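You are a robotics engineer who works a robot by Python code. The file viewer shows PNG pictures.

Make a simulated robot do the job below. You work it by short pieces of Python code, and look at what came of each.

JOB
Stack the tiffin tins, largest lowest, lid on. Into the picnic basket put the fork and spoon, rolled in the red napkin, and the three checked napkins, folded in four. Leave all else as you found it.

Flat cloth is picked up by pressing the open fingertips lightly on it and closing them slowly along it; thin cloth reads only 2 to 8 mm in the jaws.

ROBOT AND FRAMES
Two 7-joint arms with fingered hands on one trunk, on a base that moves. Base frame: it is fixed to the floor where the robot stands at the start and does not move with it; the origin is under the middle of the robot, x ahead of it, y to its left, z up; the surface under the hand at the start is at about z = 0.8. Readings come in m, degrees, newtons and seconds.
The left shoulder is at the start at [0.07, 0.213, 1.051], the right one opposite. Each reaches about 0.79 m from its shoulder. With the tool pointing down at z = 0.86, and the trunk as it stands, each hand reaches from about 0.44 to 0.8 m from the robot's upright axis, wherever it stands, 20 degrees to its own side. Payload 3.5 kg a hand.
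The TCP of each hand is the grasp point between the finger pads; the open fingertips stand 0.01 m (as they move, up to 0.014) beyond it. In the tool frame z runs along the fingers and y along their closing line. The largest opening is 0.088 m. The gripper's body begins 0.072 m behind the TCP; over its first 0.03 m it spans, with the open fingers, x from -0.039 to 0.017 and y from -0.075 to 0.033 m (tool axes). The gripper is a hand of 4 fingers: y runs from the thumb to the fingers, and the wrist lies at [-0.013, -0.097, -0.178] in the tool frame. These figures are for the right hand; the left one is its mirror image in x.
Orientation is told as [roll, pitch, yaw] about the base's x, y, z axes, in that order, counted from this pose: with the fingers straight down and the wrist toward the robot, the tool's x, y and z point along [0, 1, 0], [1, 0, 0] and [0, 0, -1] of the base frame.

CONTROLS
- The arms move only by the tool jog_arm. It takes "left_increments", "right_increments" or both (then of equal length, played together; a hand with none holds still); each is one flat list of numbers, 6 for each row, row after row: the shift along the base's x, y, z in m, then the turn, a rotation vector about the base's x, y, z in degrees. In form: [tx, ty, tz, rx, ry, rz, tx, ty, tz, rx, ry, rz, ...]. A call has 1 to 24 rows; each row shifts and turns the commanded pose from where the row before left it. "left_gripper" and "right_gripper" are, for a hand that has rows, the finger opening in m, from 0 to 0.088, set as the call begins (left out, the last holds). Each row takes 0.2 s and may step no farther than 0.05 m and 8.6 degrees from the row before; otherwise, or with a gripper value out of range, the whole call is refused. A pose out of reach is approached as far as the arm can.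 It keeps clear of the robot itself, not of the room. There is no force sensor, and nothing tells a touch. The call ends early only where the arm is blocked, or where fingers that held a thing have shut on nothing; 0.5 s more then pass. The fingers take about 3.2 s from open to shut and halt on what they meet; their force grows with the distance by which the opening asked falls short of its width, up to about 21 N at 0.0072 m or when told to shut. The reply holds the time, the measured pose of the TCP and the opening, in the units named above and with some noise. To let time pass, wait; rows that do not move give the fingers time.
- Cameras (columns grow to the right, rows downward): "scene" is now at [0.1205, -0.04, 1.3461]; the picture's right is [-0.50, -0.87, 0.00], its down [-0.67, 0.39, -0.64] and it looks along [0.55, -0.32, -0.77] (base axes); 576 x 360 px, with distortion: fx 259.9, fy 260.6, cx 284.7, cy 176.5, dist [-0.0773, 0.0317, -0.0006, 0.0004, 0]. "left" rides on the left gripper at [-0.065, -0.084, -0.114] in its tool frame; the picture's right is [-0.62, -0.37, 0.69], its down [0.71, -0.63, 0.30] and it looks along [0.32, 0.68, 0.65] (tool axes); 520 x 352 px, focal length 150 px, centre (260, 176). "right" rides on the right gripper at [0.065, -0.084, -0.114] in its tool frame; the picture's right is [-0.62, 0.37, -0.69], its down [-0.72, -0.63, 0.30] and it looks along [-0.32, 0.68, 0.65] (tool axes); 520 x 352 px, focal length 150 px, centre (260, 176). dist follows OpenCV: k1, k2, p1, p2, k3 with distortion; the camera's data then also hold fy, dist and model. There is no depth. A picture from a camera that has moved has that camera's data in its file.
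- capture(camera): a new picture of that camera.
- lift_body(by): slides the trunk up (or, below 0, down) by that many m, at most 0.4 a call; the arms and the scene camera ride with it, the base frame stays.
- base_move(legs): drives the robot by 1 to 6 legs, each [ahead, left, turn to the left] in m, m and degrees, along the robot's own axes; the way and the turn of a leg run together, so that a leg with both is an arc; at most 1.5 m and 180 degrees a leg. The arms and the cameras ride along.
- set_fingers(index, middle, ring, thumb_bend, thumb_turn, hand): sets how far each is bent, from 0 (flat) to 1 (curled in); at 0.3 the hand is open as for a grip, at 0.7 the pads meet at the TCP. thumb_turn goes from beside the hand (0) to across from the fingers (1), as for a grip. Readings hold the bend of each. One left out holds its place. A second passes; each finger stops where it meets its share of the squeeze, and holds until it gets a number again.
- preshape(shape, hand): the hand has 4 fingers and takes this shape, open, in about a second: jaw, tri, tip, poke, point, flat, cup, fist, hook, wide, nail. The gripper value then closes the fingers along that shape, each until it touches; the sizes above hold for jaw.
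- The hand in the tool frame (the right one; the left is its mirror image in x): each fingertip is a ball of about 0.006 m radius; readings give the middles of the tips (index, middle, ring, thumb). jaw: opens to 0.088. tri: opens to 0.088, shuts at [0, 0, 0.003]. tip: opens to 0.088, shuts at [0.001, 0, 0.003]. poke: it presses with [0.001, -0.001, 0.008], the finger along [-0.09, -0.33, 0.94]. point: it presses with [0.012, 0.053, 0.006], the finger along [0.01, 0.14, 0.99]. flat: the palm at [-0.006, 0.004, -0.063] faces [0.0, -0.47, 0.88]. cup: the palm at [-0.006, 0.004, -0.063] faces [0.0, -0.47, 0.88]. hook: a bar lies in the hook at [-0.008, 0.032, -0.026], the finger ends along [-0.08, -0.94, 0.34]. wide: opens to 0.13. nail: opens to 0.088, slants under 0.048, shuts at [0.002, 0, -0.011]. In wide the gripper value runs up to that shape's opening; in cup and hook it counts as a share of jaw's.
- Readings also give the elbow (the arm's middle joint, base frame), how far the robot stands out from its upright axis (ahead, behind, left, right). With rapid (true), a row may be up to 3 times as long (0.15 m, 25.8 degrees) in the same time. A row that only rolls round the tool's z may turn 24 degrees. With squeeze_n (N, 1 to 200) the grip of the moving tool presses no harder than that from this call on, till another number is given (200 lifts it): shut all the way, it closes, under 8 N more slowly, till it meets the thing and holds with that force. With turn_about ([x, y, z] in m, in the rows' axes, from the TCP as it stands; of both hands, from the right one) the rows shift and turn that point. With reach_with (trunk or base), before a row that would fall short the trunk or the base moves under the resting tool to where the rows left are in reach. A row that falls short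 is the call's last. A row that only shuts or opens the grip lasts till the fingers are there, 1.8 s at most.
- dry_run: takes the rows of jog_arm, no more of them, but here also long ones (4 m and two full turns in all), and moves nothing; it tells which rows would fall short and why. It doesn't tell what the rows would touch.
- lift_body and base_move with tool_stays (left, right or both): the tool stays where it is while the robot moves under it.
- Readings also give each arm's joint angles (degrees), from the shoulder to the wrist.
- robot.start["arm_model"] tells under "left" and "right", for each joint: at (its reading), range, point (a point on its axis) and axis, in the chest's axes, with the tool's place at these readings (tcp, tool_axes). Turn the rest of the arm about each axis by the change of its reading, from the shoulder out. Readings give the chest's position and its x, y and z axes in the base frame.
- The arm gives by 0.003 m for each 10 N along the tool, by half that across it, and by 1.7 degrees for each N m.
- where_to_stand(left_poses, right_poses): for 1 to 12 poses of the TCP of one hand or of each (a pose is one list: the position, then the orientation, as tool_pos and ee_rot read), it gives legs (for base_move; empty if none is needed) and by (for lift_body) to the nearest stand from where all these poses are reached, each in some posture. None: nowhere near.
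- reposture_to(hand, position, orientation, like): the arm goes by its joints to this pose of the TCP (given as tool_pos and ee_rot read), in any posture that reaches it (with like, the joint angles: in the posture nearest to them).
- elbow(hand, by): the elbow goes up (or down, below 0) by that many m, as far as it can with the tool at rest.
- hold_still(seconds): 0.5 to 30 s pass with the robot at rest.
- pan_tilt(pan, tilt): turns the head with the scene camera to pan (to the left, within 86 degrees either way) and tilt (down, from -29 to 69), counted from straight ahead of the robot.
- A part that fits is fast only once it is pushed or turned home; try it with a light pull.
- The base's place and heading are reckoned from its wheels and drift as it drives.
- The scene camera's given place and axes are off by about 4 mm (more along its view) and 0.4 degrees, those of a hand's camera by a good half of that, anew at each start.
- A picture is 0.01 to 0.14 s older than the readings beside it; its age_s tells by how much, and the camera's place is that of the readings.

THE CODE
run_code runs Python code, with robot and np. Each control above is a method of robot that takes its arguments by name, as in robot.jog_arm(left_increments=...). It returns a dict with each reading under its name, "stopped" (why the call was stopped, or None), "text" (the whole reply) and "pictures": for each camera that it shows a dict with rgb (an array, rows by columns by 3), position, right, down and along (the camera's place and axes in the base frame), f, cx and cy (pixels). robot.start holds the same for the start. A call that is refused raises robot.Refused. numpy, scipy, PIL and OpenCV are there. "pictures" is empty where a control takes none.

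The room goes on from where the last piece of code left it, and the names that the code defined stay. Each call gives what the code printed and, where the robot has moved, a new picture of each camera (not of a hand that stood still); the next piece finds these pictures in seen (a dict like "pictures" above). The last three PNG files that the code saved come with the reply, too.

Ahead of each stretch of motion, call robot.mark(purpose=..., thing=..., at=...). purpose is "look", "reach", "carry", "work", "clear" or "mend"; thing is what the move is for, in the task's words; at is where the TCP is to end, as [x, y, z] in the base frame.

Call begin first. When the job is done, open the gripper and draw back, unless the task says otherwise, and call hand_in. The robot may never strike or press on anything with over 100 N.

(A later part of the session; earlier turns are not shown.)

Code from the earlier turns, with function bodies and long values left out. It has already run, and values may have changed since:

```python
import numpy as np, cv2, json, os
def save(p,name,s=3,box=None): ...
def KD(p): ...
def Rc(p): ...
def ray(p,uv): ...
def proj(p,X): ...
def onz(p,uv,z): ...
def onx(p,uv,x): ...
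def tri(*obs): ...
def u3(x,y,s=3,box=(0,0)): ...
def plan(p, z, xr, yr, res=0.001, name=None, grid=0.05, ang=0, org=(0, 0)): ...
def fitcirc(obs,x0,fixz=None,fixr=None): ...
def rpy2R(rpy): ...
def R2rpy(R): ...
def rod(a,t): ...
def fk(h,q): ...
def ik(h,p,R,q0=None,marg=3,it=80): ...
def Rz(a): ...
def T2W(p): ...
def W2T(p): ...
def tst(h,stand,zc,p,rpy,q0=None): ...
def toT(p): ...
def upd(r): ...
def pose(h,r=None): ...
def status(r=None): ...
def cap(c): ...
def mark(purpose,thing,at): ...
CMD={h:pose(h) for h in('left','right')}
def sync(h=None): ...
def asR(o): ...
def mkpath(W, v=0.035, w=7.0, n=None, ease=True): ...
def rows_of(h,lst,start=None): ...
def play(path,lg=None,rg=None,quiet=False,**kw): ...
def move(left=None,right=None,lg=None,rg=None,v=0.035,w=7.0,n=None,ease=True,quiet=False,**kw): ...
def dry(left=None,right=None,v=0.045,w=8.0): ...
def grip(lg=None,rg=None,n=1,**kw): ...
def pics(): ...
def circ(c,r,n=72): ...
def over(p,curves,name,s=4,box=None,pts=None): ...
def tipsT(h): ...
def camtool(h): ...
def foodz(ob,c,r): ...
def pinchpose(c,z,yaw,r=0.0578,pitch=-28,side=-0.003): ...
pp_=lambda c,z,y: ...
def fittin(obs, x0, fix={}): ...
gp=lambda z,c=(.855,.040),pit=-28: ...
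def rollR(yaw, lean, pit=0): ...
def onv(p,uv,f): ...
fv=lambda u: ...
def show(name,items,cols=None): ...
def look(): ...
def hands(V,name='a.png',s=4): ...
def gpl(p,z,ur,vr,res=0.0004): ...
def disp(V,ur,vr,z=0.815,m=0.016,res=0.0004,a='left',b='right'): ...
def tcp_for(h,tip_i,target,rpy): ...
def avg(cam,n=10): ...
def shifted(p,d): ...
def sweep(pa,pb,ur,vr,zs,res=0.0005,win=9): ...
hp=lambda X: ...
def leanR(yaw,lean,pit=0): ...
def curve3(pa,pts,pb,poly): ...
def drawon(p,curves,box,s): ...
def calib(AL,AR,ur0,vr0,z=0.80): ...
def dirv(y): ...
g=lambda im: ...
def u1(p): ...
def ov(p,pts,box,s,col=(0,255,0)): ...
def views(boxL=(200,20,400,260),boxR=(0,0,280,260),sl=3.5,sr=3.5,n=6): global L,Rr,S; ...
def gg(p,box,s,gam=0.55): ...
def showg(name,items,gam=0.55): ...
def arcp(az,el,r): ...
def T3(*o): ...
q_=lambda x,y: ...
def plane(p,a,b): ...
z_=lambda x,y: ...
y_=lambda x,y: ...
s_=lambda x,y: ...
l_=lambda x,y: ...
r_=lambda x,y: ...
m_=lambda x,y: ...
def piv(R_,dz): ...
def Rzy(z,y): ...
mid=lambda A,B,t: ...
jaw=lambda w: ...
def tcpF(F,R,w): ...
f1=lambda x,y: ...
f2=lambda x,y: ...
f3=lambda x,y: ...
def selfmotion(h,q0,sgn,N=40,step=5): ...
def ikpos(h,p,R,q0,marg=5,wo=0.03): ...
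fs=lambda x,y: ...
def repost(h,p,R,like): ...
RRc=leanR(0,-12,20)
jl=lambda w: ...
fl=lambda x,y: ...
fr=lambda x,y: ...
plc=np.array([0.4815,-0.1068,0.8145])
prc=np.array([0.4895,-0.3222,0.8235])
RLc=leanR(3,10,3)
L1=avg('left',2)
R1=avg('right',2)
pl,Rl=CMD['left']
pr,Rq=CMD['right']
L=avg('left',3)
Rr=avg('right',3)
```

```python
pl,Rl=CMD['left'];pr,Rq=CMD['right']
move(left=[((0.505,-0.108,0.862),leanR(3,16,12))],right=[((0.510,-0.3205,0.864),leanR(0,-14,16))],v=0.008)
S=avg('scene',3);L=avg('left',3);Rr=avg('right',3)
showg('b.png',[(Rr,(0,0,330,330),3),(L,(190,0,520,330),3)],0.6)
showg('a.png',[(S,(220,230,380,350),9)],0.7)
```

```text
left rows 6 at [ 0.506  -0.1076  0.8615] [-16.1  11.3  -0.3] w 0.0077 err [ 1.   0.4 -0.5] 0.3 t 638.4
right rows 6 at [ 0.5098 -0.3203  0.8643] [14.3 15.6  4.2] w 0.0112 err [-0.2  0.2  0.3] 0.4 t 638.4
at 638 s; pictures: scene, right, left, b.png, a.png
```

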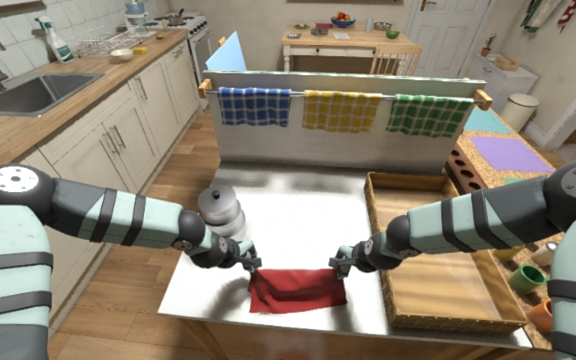

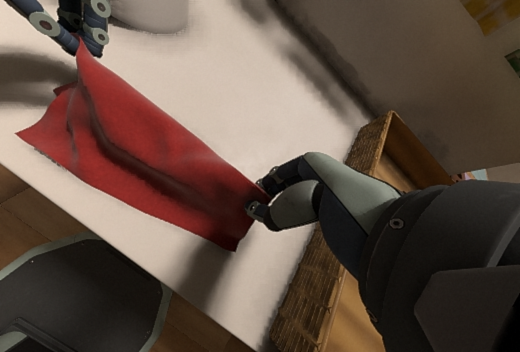

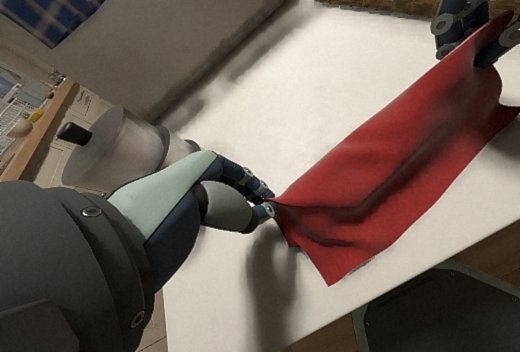

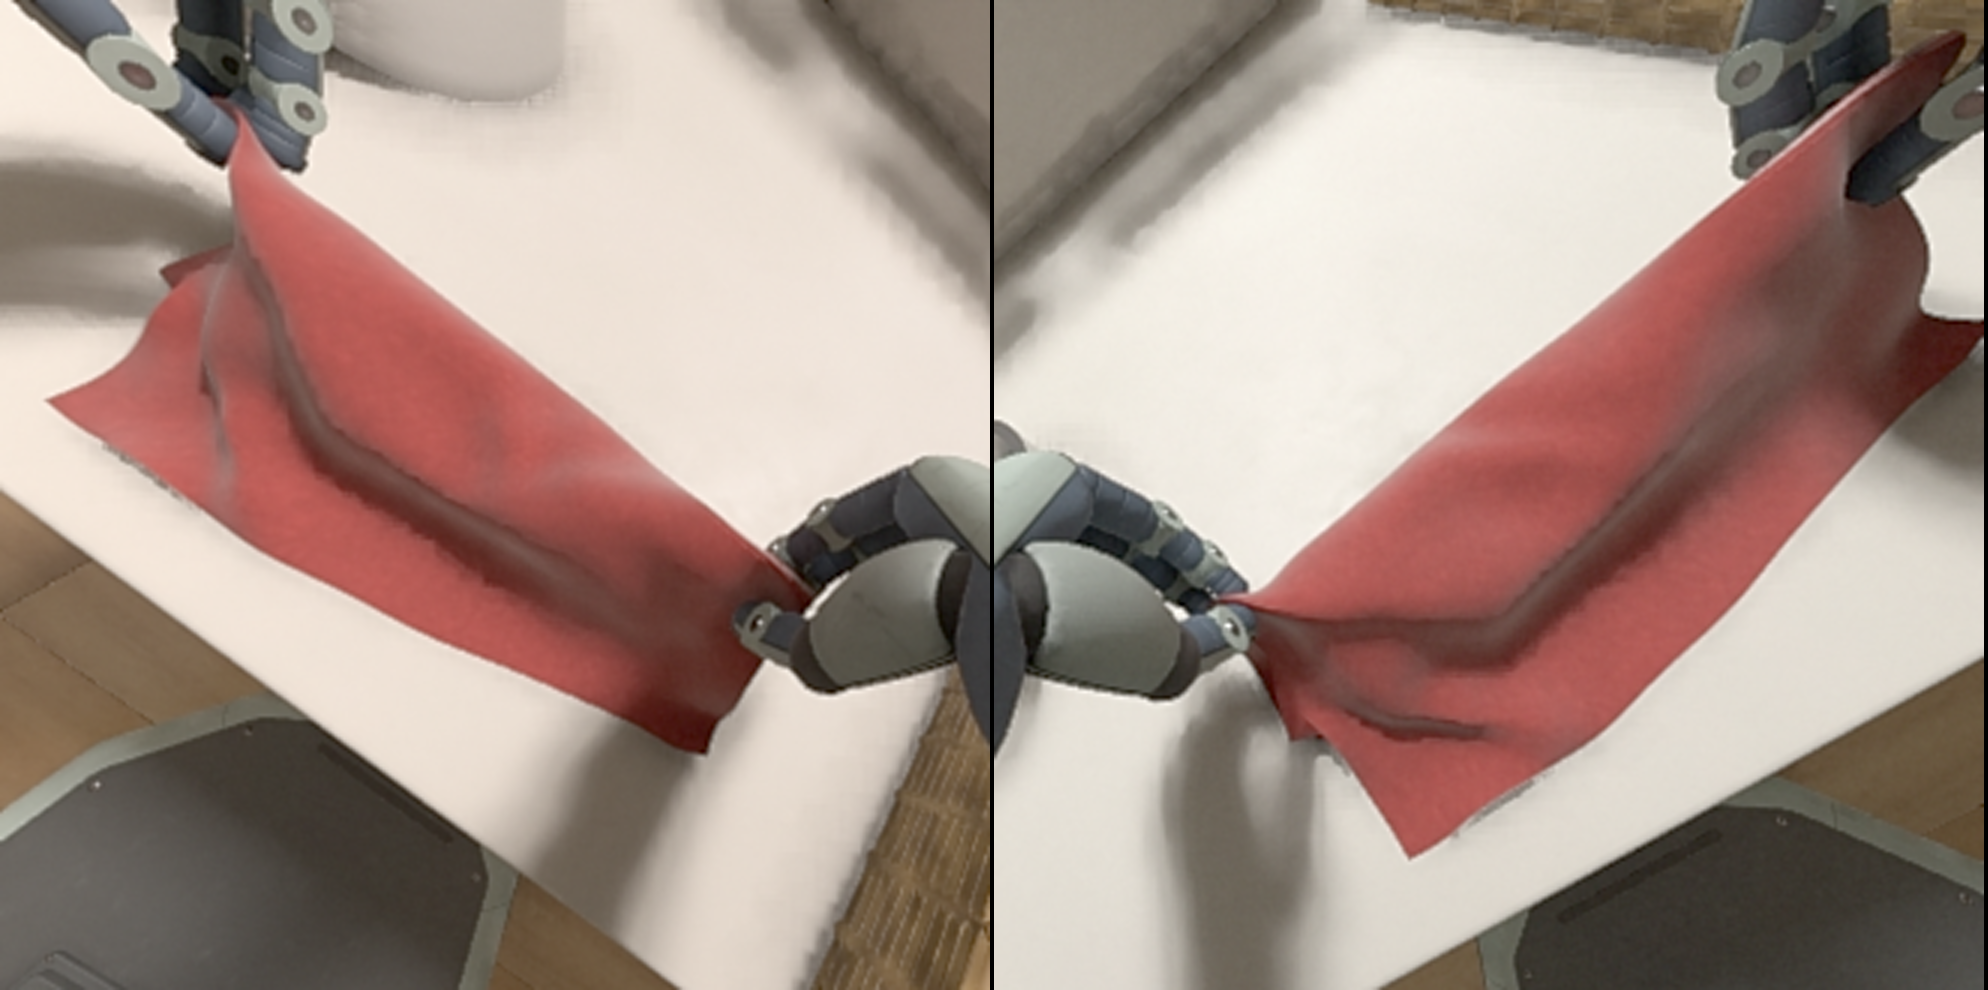

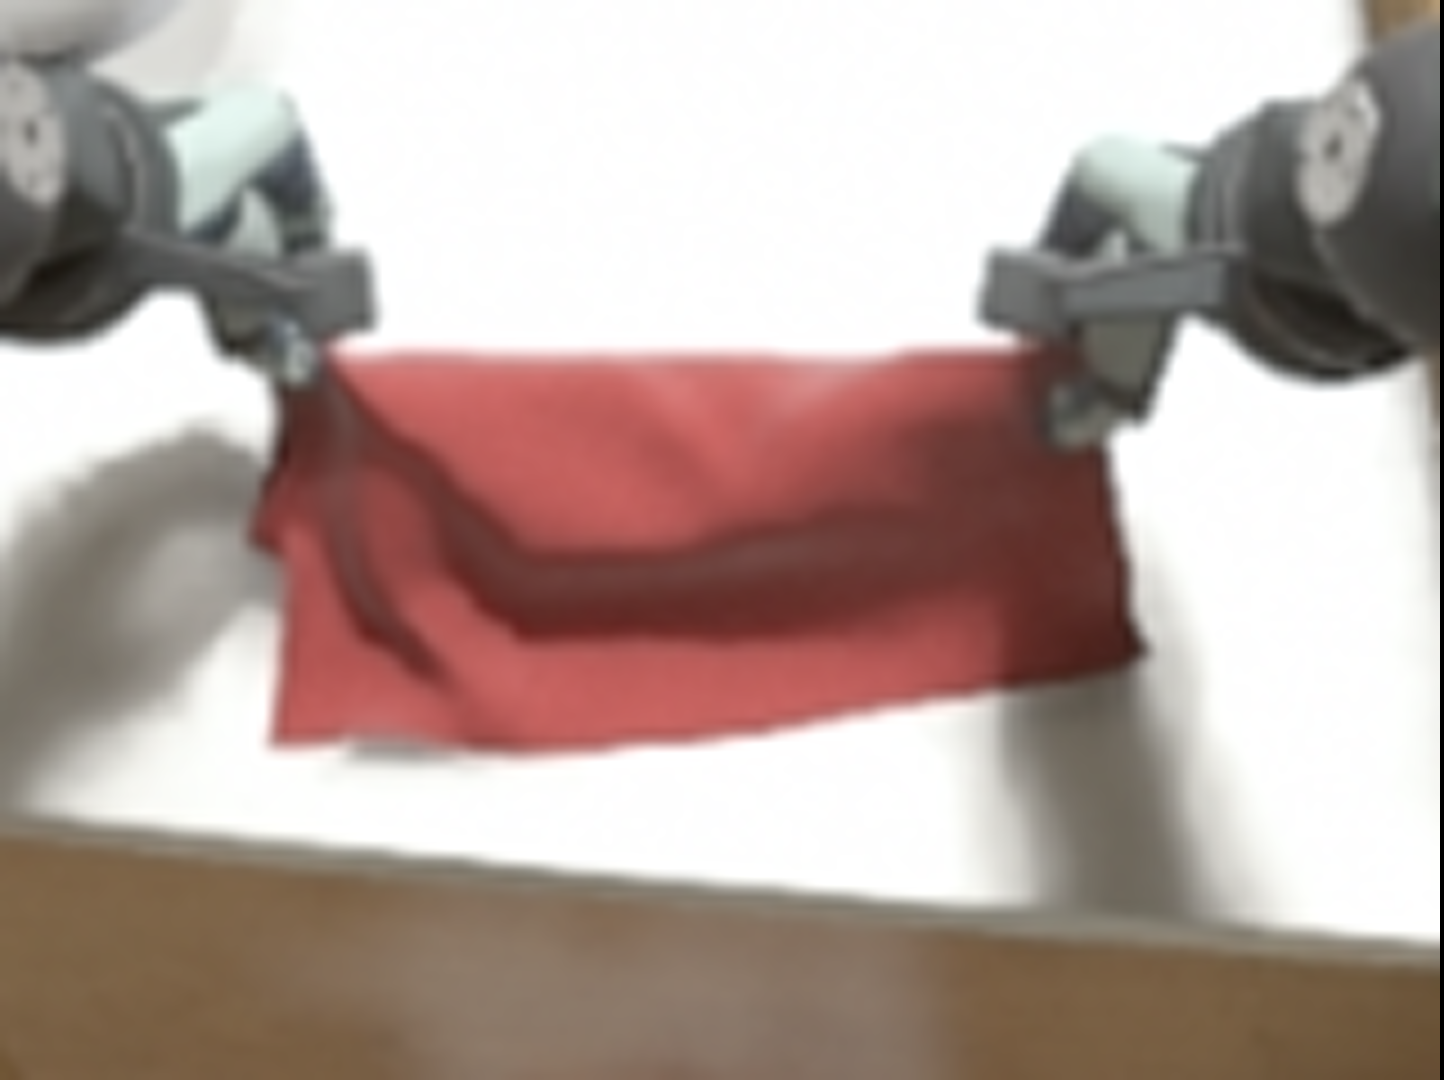

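```python
Ls=shifted(L,np.array([0.003,-0.002,0]))
print('near fold left',T3((Ls,(288.7,247.3)),(Rr,(53.3,90.3))))
print('tail left',T3((Ls,(329,286)),(Rr,(15,133.5))),'tail right',T3((S,(347,303)),(Rr,(235.5,251))))
print('bulge',T3((Ls,(360,207)),(Rr,(108,147))))
showg('b.png',[(Rr,(0,10,150,190),6),(L,(240,160,390,300),6)],0.6)
```

```text
near fold left (array([ 0.4735, -0.0951,  0.8174]), [0.0035, 0.0035])
tail left (array([ 0.4244, -0.1082,  0.8043]), [0.0034, 0.0034]) tail right (array([ 0.4683, -0.3507,  0.8054]), [0.0008, 0.0008])
bulge (array([ 0.4654, -0.1793,  0.832 ]), [0.0023, 0.0023])
at 638 s; pictures: b.png
```

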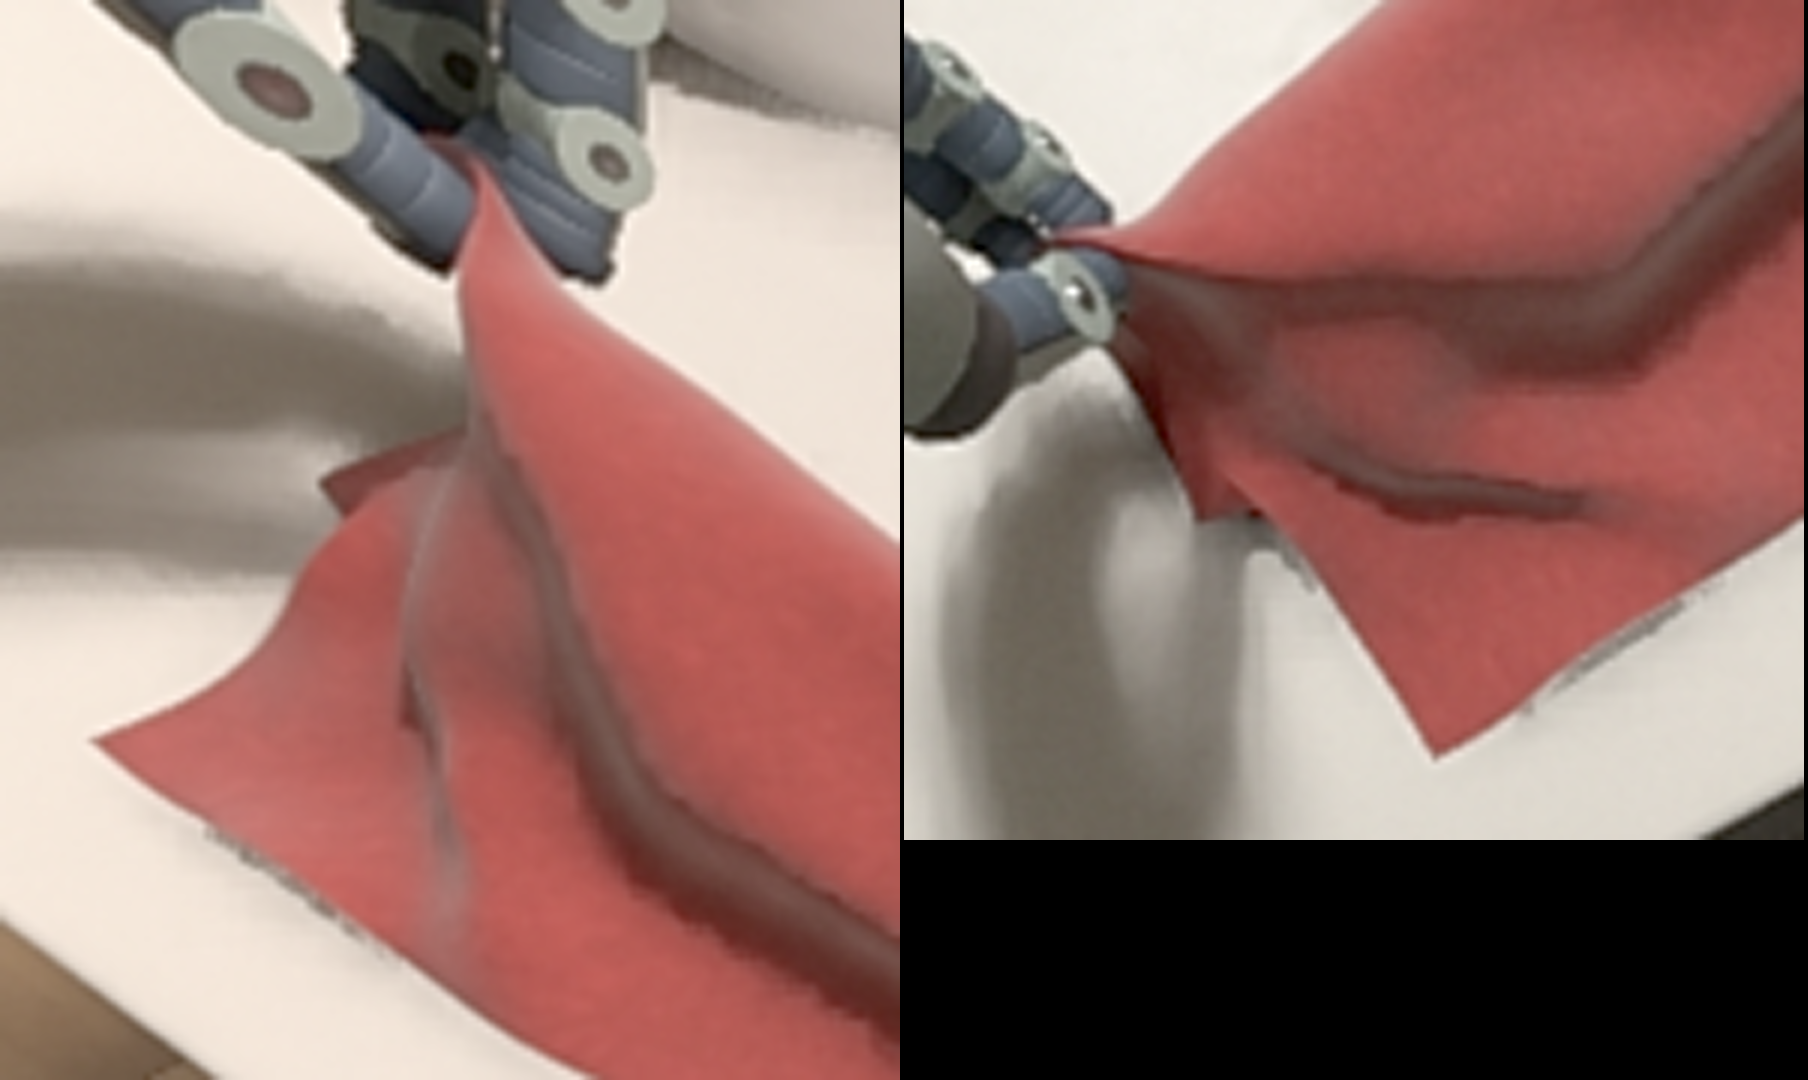

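```python
move(left=[((0.508,-0.1085,0.892),leanR(3,18,14))],right=[((0.511,-0.3195,0.882),leanR(0,-14,16))],v=0.006)
S=avg('scene',3);L=avg('left',3);Rr=avg('right',3)
showg('b.png',[(Rr,(0,0,330,330),3),(L,(190,0,520,330),3)],0.6)
showg('a.png',[(S,(220,230,380,350),9)],0.7)
```

```text
left rows 7 at [ 0.5089 -0.1075  0.8916] [-18.5  13.3  -1.4] w 0.0077 err [ 0.9  1.  -0.4] 0.0 t 640.5
right rows 7 at [ 0.5116 -0.3191  0.8821] [14.3 15.6  4.2] w 0.0112 err [0.6 0.4 0.1] 0.4 t 640.5
at 641 s; pictures: scene, right, left, b.png, a.png
```

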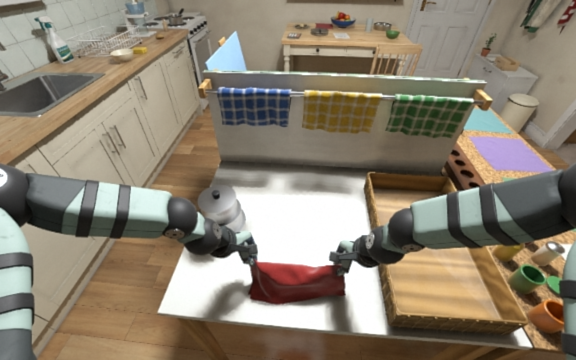

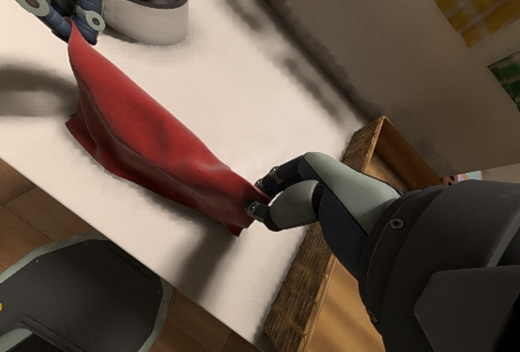

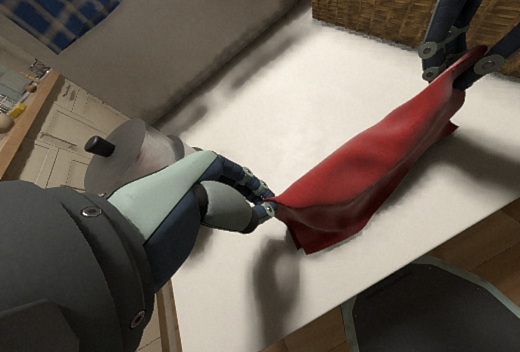

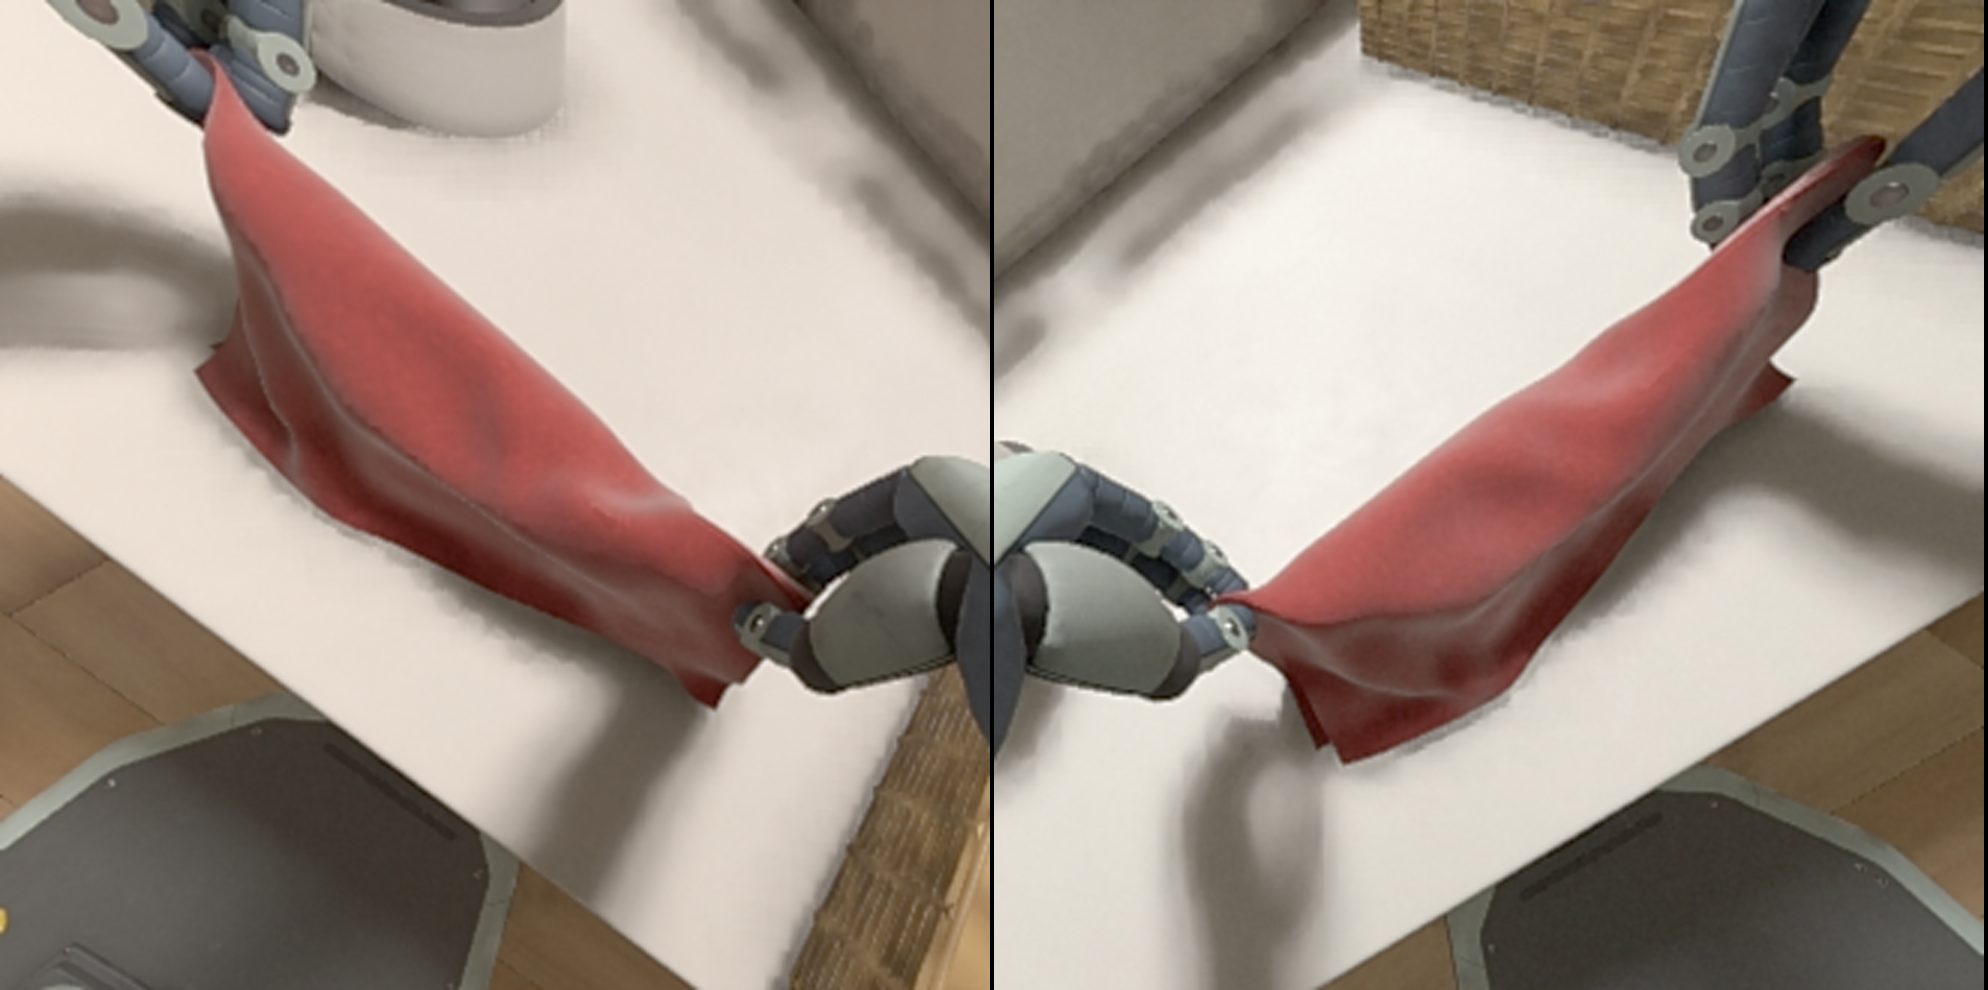

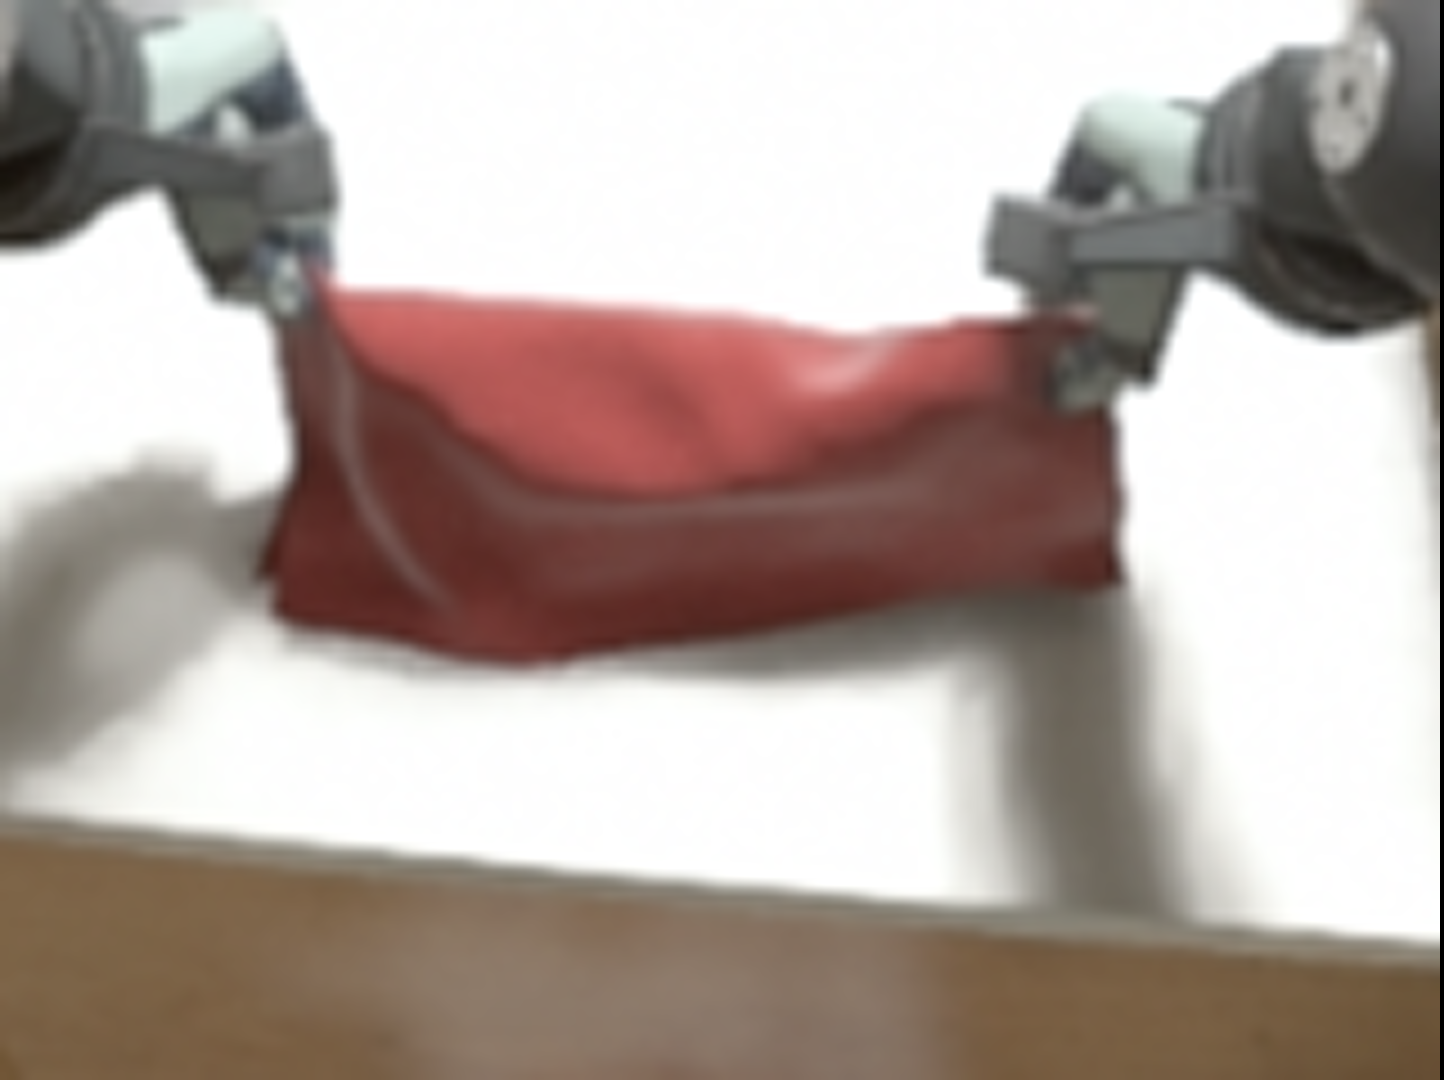

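```python
Ls=shifted(L,np.array([0.003,-0.002,0]));Sx=shifted(S,np.array([-0.003,0.002,0]))
X=T3((L,(298,249.3)),(Sx,(248.6,294.2)));print('near fold left',X,np.linalg.norm(X[0]-pose('left')[0]))
print('tail left',T3((Ls,(306,254.7)),(Rr,(64.7,124))),'tail right',T3((S,(345,295.3)),(Rr,(239,236.5))))
showg('b.png',[(Rr,(30,10,180,190),6),(L,(240,160,390,300),6)],0.45)
```

```text
near fold left (array([ 0.4623, -0.0969,  0.8163]), [0.0006, 0.0006]) 0.08913597149028771
tail left (array([ 0.4583, -0.1027,  0.8031]), [0.0031, 0.0031]) tail right (array([ 0.4877, -0.3471,  0.806 ]), [0.0011, 0.0011])
at 641 s; pictures: b.png
```

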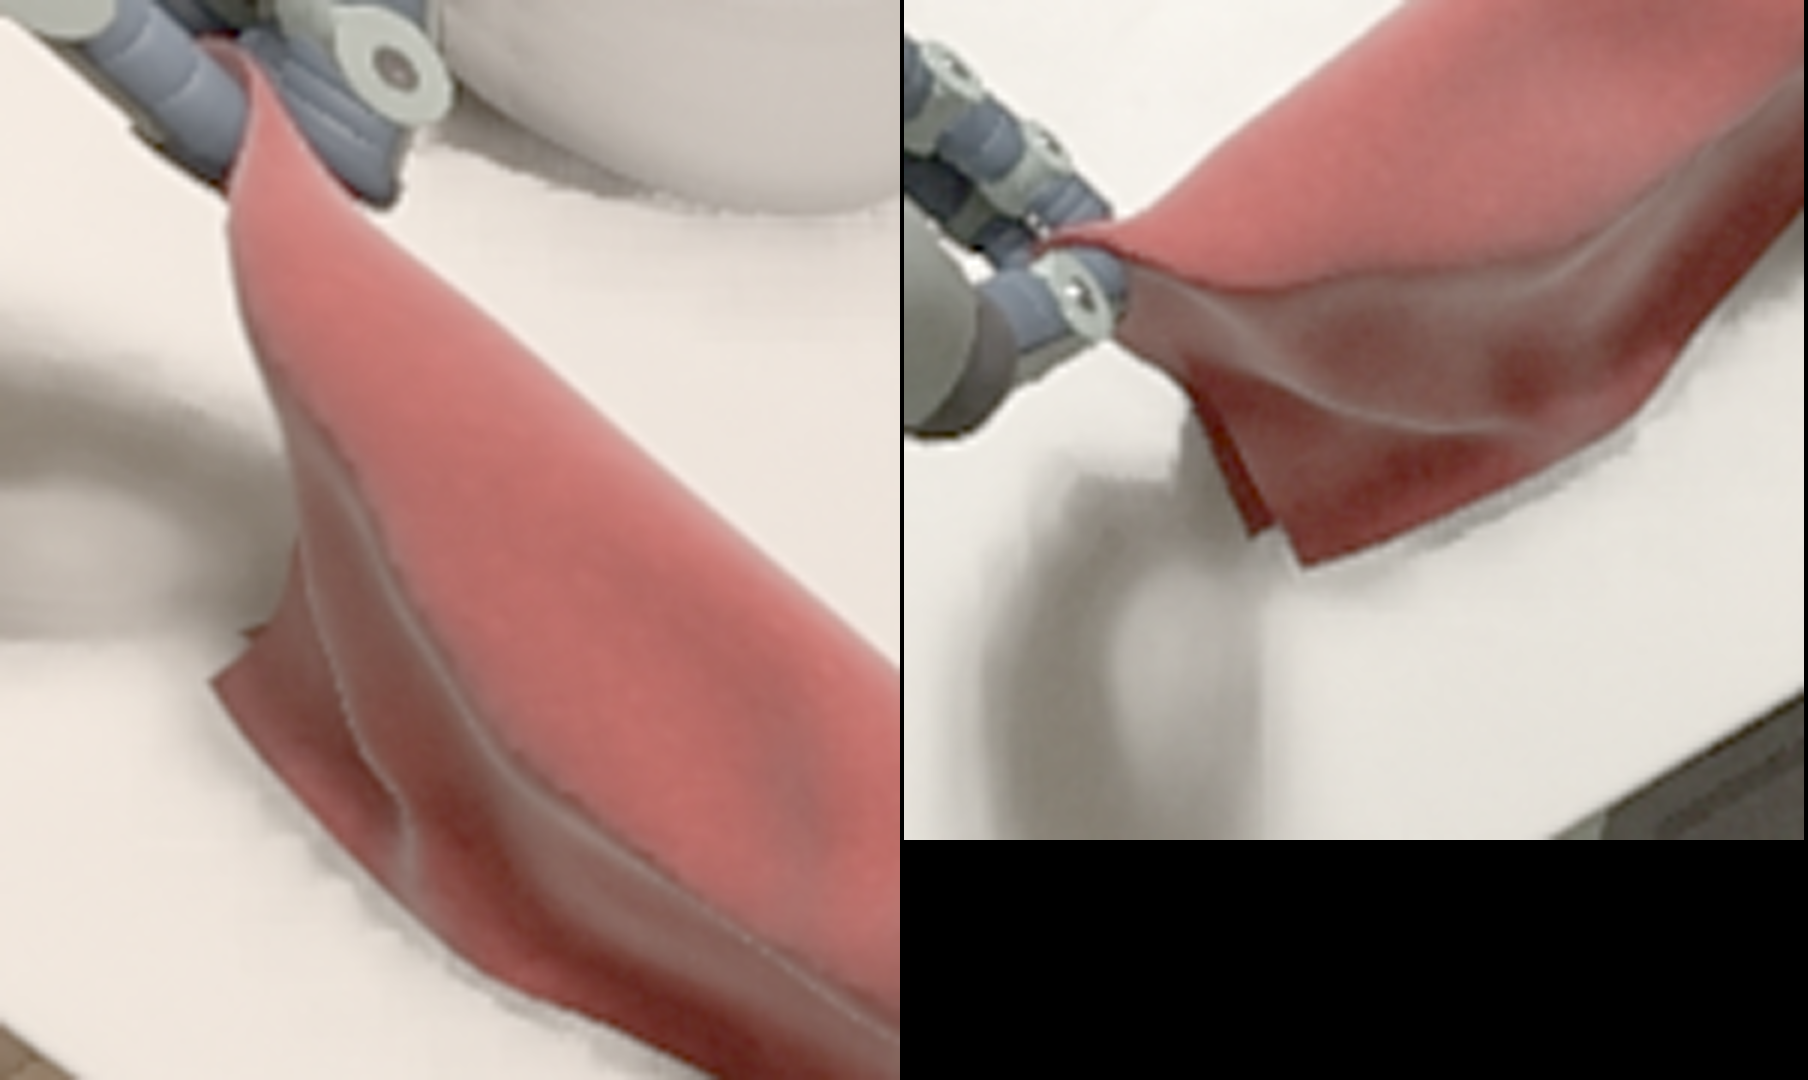

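```python
mark('mend','rolled red napkin',(0.535,-0.108,0.822))
move(left=[((0.522,-0.1075,0.862),leanR(3,18,18)),((0.538,-0.106,0.826),leanR(3,16,24))],right=[((0.517,-0.320,0.856),leanR(0,-14,20)),((0.526,-0.3205,0.830),leanR(0,-14,26))],v=0.009)
S=avg('scene',3);L=avg('left',3);Rr=avg('right',3)
showg('b.png',[(Rr,(0,0,330,330),3),(L,(190,0,520,330),3)],0.6)
plan(u1(S),0.815,(0.38,0.60),(-0.40,-0.06),0.00025,'c.png');
```

```text
left rows 10 at [ 0.5379 -0.106   0.8257] [-17.3  22.8  -3.9] w 0.0077 err [-0.1 -0.  -0.3] 0.2 t 643.1
right rows 10 at [ 0.5258 -0.3208  0.83  ] [15.3 25.2  7. ] w 0.0112 err [-0.2 -0.3 -0. ] 0.4 t 643.1
at 643 s; pictures: scene, right, left, b.png, c.png
```

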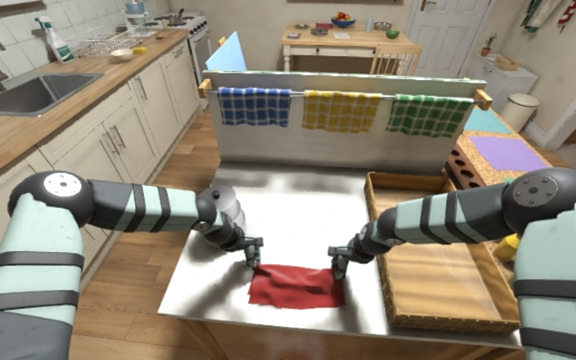

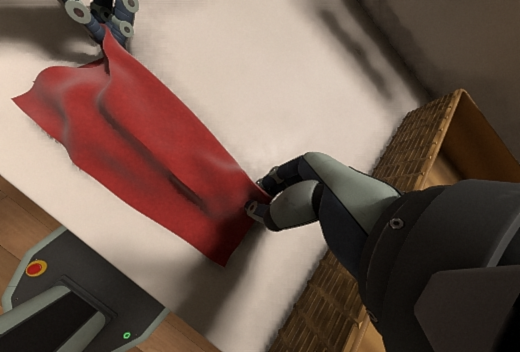

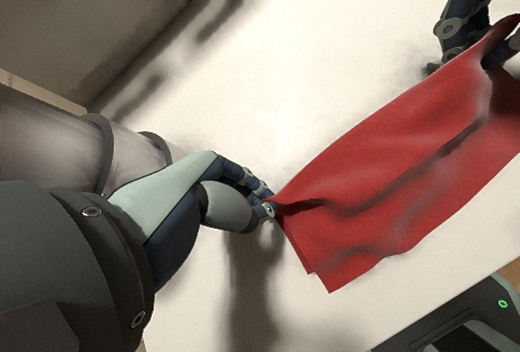

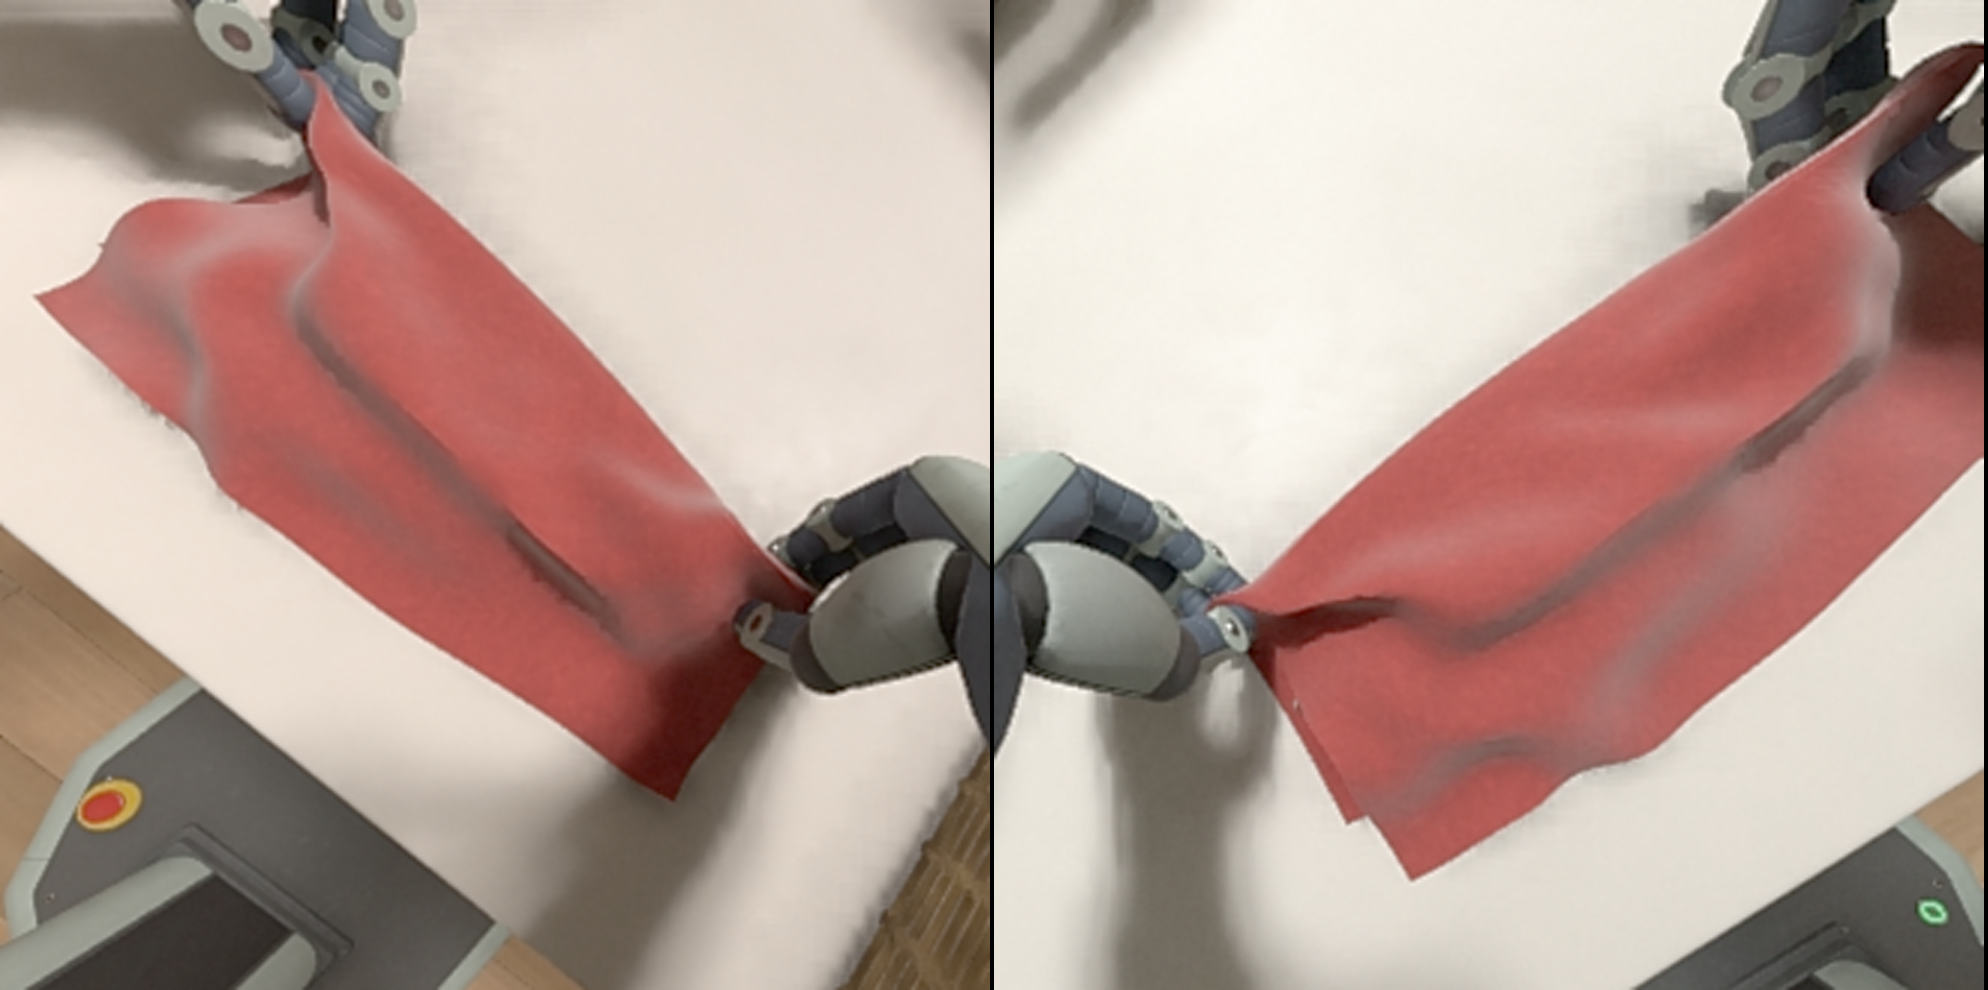

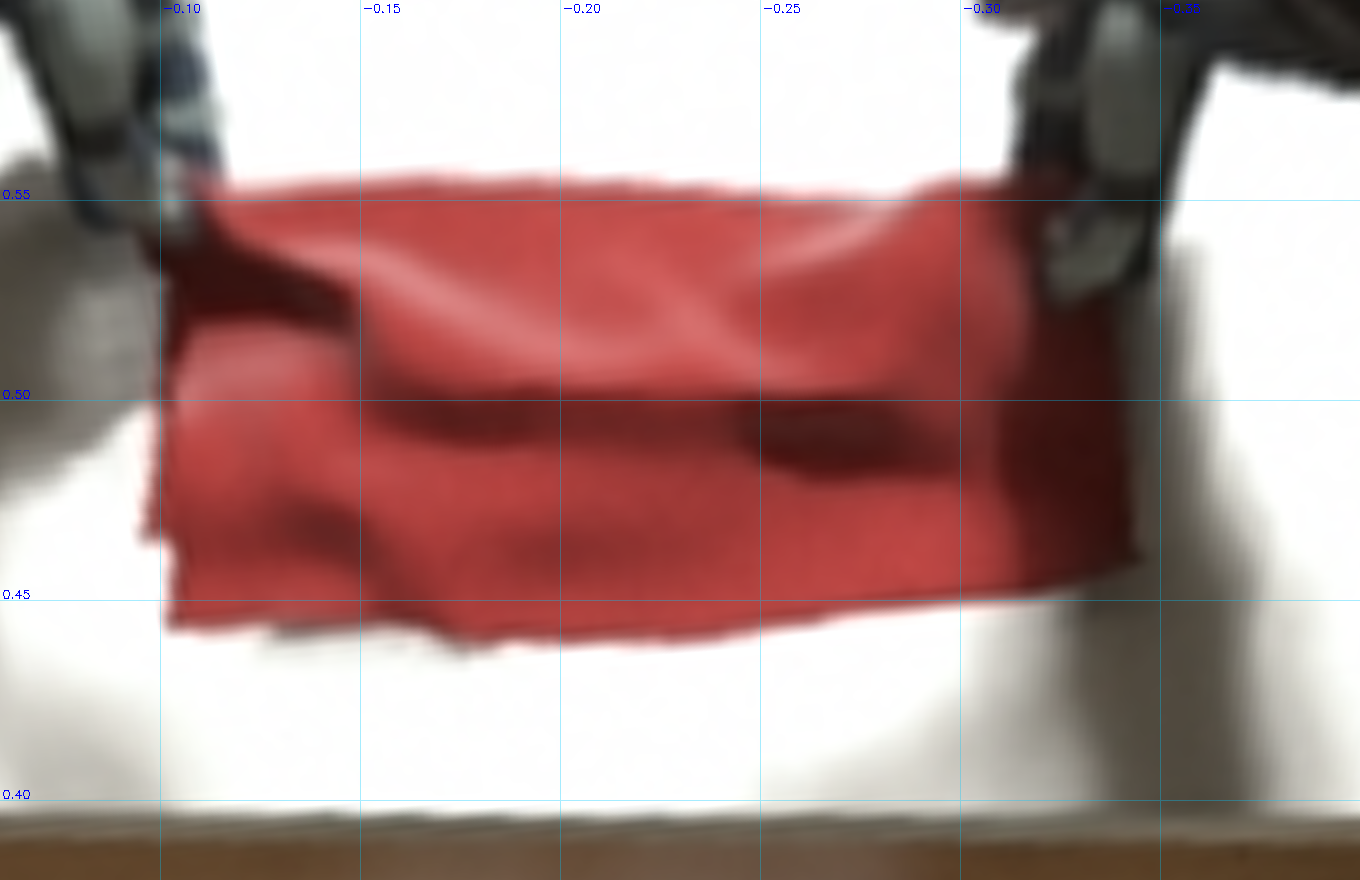

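```python
L=avg('left',6);Rr=avg('right',4)
showg('b.png',[(L,(250,175,370,305),11)],0.55)
showg('a.png',[(Rr,(0,10,150,170),9)],0.6)
```

```text
at 643 s; pictures: b.png, a.png
```

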